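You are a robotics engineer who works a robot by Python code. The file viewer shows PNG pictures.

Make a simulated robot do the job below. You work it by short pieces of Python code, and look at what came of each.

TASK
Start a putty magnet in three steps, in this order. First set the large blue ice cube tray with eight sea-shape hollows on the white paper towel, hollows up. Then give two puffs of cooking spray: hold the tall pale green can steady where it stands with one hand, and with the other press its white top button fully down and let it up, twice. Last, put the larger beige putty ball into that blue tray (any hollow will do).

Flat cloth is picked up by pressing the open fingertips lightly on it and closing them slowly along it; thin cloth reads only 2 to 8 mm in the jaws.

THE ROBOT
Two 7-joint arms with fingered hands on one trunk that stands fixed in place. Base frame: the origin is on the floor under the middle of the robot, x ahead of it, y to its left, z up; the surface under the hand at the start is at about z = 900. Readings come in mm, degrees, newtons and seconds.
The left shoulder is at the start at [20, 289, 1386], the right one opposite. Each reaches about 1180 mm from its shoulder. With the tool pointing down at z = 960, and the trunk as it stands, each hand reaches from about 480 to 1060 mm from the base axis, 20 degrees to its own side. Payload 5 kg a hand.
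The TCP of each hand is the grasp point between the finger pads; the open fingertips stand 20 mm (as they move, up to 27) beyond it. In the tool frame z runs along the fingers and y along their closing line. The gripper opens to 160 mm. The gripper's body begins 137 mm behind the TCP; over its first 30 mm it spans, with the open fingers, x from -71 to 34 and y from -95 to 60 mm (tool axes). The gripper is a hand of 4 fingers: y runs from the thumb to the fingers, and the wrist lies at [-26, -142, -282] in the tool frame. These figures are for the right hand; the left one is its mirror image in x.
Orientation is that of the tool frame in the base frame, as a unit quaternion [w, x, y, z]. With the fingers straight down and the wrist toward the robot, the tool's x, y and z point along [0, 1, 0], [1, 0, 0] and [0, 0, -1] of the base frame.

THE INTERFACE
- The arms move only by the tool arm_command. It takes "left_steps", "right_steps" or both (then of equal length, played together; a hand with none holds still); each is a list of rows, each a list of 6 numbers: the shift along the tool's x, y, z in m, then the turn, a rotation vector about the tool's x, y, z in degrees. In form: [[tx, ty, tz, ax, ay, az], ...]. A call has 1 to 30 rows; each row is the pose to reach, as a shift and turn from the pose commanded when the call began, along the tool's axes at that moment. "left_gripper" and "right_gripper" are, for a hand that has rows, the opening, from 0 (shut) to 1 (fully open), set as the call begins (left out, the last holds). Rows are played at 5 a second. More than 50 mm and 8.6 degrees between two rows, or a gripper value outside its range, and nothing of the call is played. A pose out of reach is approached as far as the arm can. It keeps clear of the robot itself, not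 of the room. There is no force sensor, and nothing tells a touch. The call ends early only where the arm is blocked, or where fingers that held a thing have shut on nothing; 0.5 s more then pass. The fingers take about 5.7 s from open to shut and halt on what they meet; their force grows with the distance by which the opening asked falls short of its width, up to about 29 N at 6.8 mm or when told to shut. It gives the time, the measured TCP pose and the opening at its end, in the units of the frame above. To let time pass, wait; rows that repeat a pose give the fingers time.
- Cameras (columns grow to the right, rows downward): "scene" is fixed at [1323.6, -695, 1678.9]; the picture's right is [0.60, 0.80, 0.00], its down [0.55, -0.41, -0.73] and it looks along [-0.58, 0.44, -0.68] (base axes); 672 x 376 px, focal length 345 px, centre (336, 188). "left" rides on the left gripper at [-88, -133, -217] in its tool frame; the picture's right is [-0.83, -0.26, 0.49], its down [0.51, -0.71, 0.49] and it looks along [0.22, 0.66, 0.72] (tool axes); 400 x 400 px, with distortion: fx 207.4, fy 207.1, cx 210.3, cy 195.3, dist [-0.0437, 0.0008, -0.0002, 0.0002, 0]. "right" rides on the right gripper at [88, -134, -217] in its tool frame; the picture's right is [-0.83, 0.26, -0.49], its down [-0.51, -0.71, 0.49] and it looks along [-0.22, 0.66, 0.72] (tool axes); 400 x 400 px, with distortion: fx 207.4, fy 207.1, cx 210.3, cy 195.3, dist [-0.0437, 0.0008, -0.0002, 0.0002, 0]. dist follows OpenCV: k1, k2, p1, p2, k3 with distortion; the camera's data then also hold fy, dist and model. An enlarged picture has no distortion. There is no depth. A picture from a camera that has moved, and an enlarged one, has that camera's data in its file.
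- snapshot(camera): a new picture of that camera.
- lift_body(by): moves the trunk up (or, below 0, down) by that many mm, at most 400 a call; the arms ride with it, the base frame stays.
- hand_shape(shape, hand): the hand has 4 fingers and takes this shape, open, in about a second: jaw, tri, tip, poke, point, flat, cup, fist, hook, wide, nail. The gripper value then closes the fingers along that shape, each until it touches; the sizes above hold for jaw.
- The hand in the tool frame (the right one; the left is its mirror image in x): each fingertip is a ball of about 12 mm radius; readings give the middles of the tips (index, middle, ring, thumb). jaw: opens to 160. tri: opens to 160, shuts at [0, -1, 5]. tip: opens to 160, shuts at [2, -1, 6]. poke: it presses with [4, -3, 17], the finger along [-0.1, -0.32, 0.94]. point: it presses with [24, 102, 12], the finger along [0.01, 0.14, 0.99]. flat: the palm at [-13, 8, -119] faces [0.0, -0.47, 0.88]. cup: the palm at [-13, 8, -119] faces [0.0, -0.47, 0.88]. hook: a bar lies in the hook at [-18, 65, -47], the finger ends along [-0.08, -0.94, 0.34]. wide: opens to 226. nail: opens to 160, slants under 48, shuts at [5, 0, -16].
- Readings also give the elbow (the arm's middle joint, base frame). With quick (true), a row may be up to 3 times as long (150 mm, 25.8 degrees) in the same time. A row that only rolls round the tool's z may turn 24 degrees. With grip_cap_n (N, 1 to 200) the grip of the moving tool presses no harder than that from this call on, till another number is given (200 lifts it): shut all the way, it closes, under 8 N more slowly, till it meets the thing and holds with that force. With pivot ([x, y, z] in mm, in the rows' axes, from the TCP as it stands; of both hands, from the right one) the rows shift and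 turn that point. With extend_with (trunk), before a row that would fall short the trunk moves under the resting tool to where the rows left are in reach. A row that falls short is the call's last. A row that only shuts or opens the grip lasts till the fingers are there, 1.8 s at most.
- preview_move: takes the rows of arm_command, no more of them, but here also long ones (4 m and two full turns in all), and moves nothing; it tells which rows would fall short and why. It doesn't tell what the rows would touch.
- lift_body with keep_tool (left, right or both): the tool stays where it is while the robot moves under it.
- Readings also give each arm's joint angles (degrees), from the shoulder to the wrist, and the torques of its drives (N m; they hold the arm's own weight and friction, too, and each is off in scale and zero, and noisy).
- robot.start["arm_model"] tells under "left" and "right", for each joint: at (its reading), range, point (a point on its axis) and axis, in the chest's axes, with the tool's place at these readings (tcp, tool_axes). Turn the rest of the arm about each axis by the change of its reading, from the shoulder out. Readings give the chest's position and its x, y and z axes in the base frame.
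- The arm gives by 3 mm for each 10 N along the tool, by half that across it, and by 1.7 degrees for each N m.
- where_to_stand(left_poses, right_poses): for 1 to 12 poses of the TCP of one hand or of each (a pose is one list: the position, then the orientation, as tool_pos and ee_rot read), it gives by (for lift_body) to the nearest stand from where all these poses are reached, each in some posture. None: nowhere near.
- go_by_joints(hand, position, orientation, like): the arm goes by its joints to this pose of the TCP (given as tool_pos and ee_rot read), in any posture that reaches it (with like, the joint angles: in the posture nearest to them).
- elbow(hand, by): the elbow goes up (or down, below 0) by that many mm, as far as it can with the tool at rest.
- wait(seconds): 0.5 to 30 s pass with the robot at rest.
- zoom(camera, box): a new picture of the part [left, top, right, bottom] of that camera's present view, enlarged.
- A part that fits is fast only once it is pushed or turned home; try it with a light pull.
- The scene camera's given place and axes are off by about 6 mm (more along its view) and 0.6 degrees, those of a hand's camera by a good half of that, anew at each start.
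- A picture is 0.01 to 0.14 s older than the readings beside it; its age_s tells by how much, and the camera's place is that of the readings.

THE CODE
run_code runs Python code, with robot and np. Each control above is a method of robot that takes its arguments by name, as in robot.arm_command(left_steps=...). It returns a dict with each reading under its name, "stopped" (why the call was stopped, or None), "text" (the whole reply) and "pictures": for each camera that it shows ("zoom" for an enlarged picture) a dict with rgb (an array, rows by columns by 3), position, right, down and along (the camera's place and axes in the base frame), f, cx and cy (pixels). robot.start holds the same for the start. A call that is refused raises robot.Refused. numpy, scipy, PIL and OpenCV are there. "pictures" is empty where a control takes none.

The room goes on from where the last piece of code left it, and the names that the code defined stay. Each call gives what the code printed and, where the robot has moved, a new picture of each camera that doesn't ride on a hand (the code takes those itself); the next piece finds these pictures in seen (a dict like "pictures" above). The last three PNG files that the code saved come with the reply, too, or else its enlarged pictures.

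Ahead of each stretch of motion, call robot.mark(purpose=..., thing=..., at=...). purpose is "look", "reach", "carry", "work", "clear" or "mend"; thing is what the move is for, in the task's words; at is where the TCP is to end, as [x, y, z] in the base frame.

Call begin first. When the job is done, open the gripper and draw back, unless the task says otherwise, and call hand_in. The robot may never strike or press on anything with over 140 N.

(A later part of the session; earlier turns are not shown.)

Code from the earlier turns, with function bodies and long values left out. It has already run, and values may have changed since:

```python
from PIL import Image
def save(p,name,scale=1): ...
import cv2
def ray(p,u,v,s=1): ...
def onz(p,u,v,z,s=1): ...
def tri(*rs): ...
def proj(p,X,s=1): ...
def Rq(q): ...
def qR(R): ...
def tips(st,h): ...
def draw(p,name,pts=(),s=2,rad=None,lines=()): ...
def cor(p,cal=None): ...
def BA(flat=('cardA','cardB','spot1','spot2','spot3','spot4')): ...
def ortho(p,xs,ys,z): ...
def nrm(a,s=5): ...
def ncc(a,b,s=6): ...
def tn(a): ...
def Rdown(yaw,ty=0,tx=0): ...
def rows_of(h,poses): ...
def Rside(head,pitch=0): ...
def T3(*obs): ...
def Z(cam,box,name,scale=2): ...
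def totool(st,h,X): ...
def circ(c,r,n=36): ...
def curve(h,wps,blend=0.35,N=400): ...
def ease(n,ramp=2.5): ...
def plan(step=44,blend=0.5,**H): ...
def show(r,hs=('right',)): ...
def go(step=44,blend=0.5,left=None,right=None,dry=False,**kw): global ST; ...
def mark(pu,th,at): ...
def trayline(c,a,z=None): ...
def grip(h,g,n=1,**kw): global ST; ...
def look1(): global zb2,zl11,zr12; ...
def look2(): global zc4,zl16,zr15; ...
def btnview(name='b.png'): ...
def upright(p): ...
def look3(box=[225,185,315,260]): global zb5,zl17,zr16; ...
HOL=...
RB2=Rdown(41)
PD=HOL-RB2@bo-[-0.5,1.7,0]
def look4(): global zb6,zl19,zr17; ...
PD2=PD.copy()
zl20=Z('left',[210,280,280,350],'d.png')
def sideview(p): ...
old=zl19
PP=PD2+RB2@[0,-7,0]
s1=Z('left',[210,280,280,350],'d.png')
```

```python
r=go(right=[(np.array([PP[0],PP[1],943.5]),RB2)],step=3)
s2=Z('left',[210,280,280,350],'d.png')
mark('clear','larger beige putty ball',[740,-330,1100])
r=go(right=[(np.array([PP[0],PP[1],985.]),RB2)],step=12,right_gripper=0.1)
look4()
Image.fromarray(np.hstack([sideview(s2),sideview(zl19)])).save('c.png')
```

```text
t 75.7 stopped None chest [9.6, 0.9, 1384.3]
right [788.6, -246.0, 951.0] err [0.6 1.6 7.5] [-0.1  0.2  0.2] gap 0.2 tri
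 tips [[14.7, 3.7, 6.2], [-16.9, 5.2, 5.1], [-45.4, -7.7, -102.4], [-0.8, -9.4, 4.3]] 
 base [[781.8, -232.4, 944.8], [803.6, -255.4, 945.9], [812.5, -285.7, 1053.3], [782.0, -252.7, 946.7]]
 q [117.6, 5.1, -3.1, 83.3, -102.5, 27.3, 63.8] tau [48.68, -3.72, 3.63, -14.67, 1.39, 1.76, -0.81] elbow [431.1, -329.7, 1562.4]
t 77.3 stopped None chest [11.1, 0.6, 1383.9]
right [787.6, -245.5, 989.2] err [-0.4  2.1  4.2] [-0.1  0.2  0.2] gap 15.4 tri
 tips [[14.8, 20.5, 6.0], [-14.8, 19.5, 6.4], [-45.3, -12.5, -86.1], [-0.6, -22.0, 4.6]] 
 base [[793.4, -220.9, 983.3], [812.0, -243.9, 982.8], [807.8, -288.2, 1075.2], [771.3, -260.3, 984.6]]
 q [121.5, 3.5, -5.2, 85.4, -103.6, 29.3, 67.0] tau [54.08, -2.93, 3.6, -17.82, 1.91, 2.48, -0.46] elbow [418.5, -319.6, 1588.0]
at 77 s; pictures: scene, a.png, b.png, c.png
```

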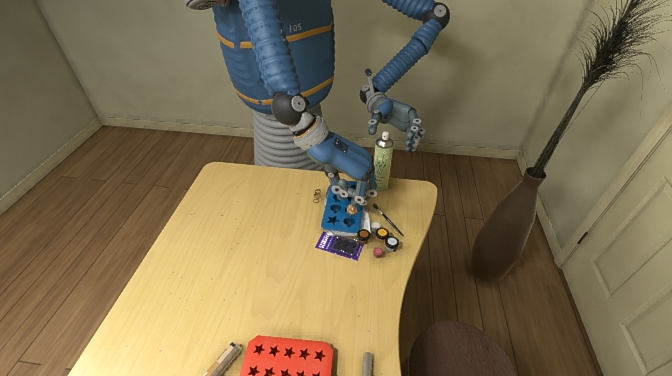

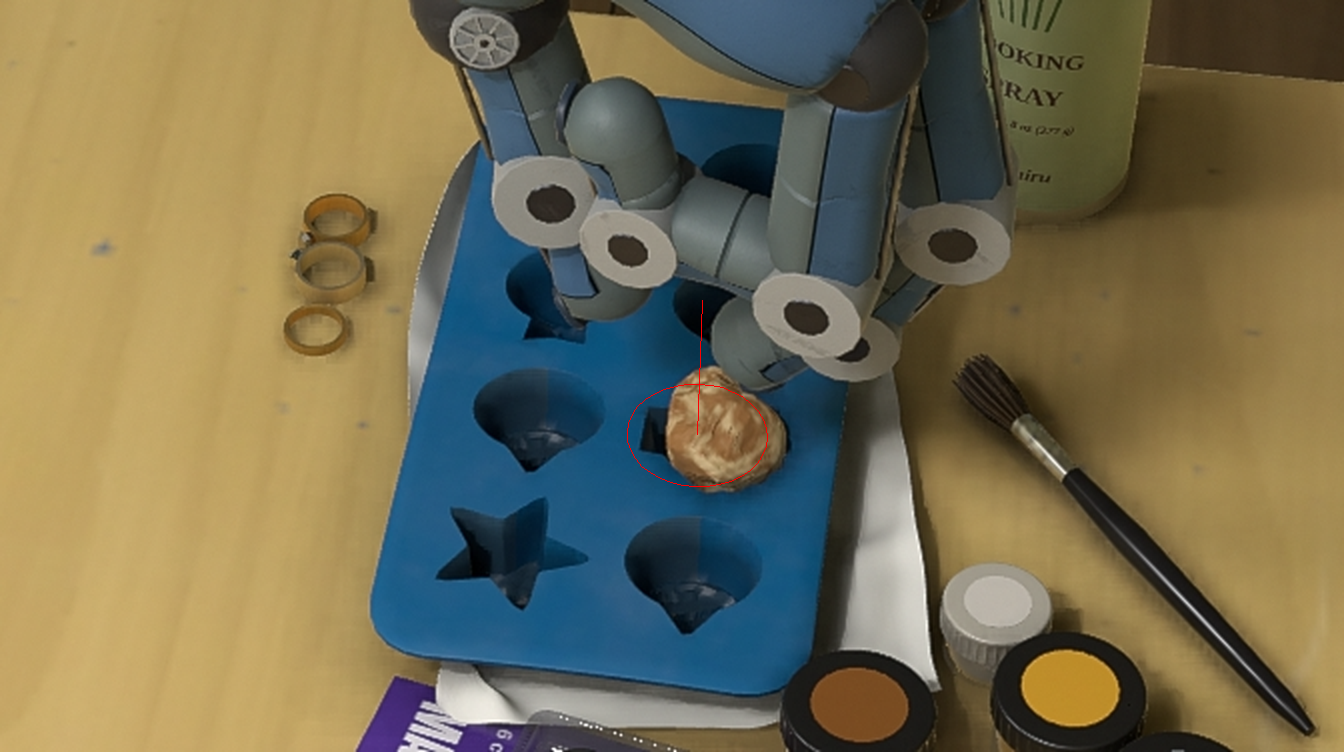

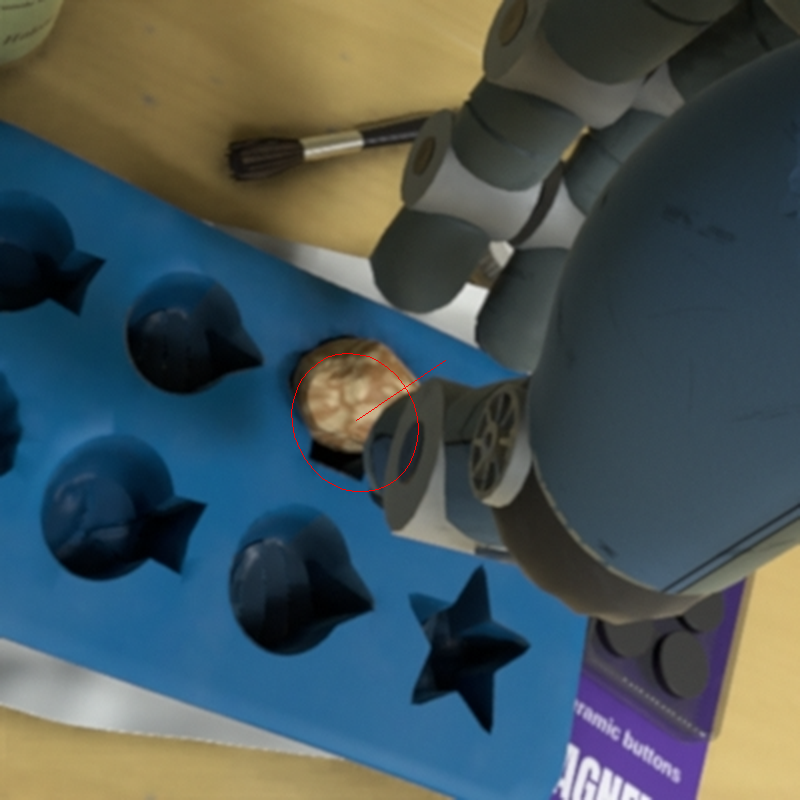

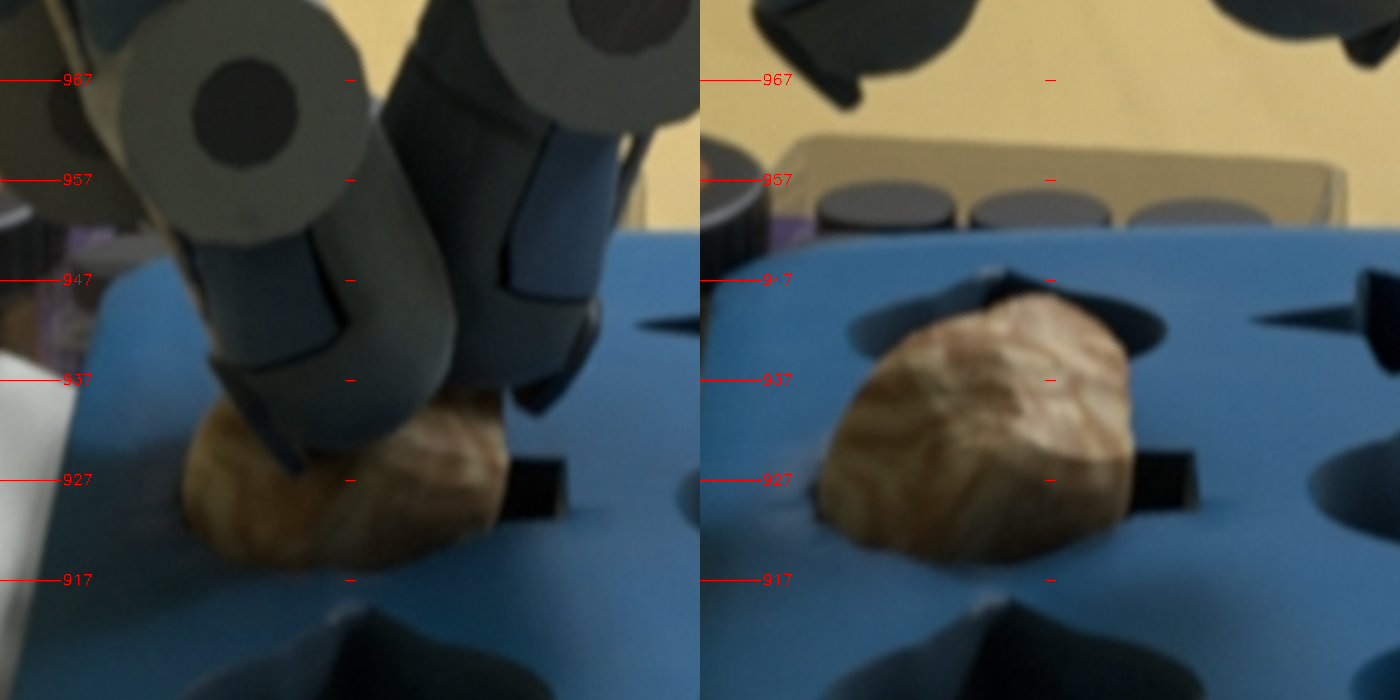

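```python
PE=np.array([700,-390,1120.])
mark('clear','larger beige putty ball',PE)
r=go(right=[(np.array([775,-270,1040.]),RB2),(PE,Rdown(25))],step=32,blend=0.9,right_gripper=0.7)
ze=Z('scene',[285,120,420,270],'a.png')
ze2=Z('scene',[300,175,410,265],'b.png')
ze3=Z('left',[180,230,330,400],'c.png')
for k,(a,b) in dict(cardA=((330,609),None),).items(): pass
```

```text
t 79.6 stopped None chest [10.6, -2.1, 1383.9]
right [700.0, -389.2, 1121.0] err [0.  0.8 1. ] [-0.4  0.1 -0.1] gap 114.8 tri
 tips [[14.8, 68.1, 6.9], [-14.2, 68.7, 6.0], [-45.3, -12.5, -86.1], [-0.4, -69.8, 4.6]] 
 base [[755.5, -346.9, 1114.7], [768.3, -372.9, 1115.5], [707.4, -436.0, 1206.9], [637.0, -419.1, 1115.9]]
 q [143.0, 9.8, -16.1, 105.0, -103.6, 27.7, 69.4] tau [45.19, -8.93, 3.15, -18.77, 1.94, 2.62, -0.7] elbow [311.3, -373.5, 1716.6]
at 80 s; pictures: scene, a.png, b.png, c.png
```

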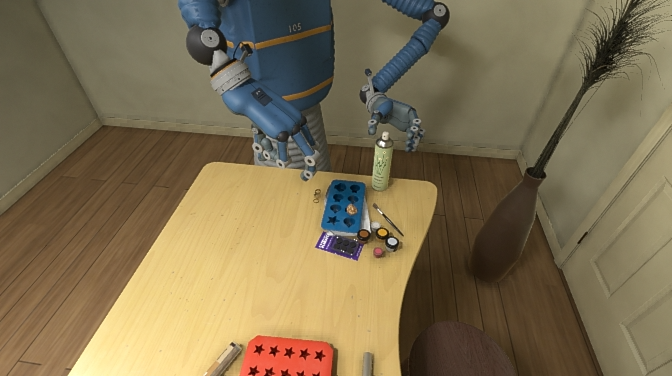

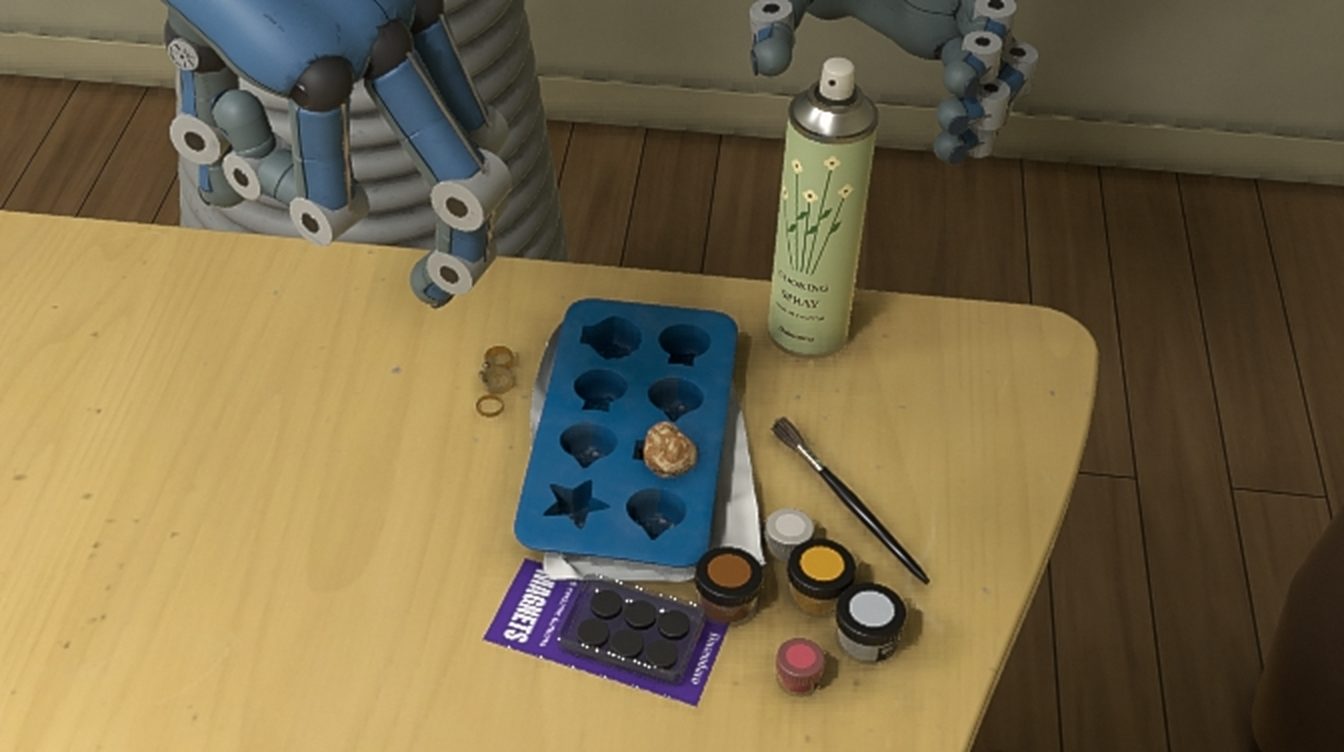

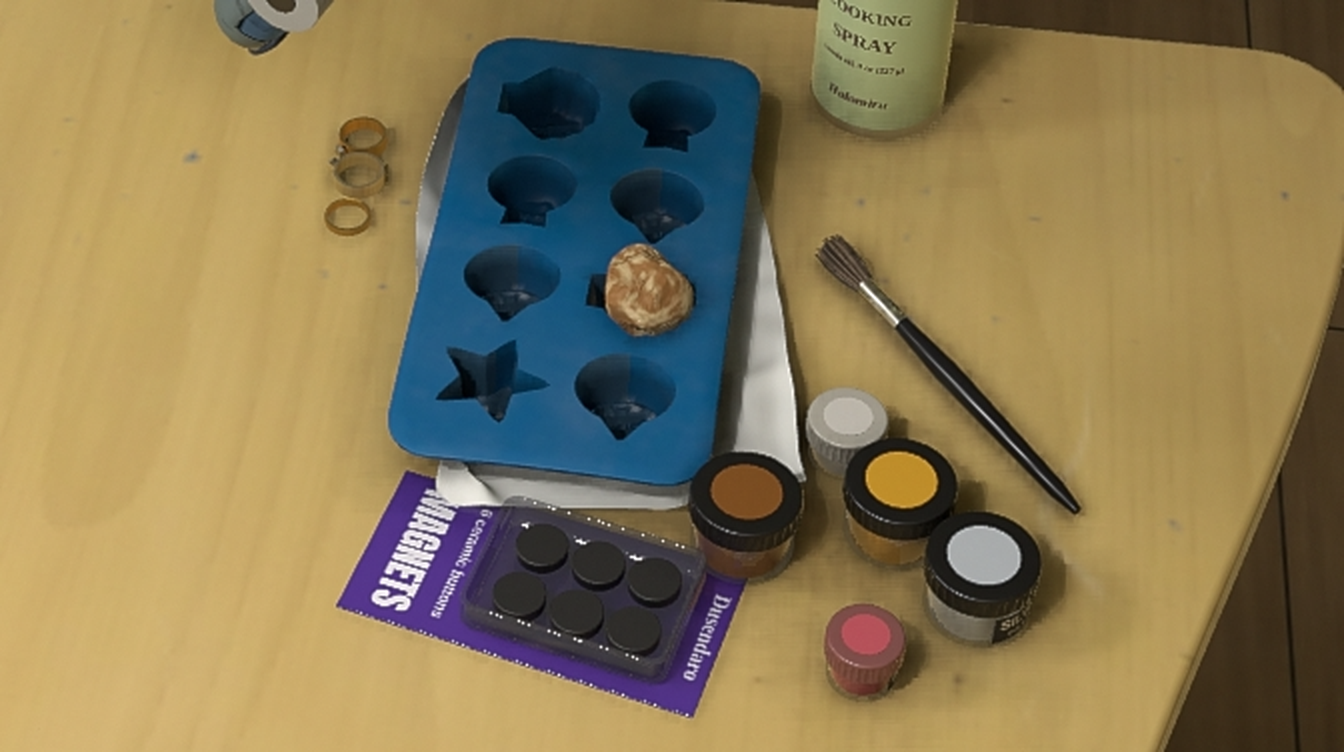

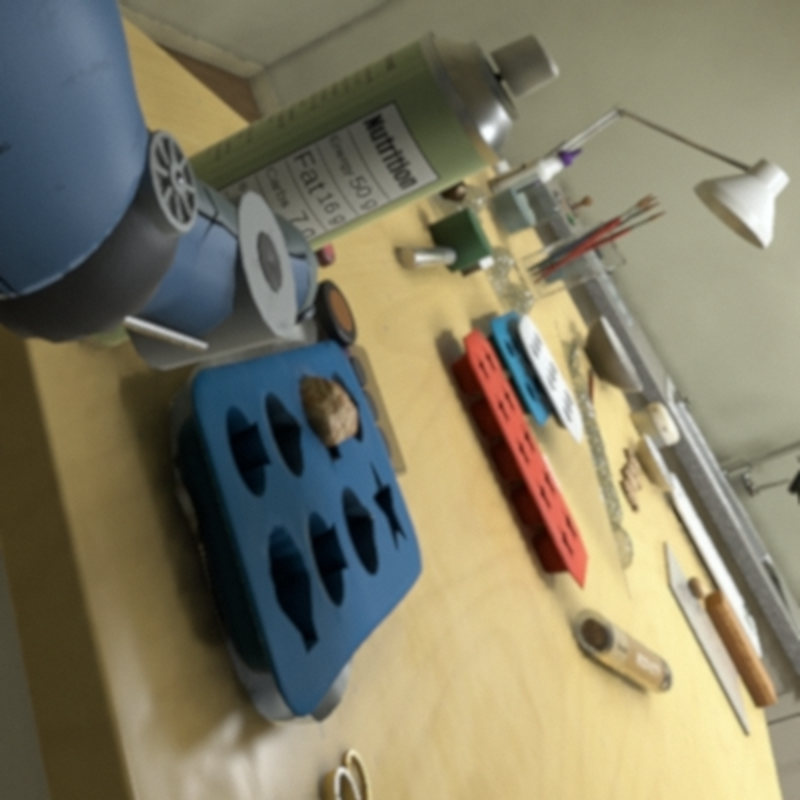

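Request:
hand_in()

```text
Handed in.
```

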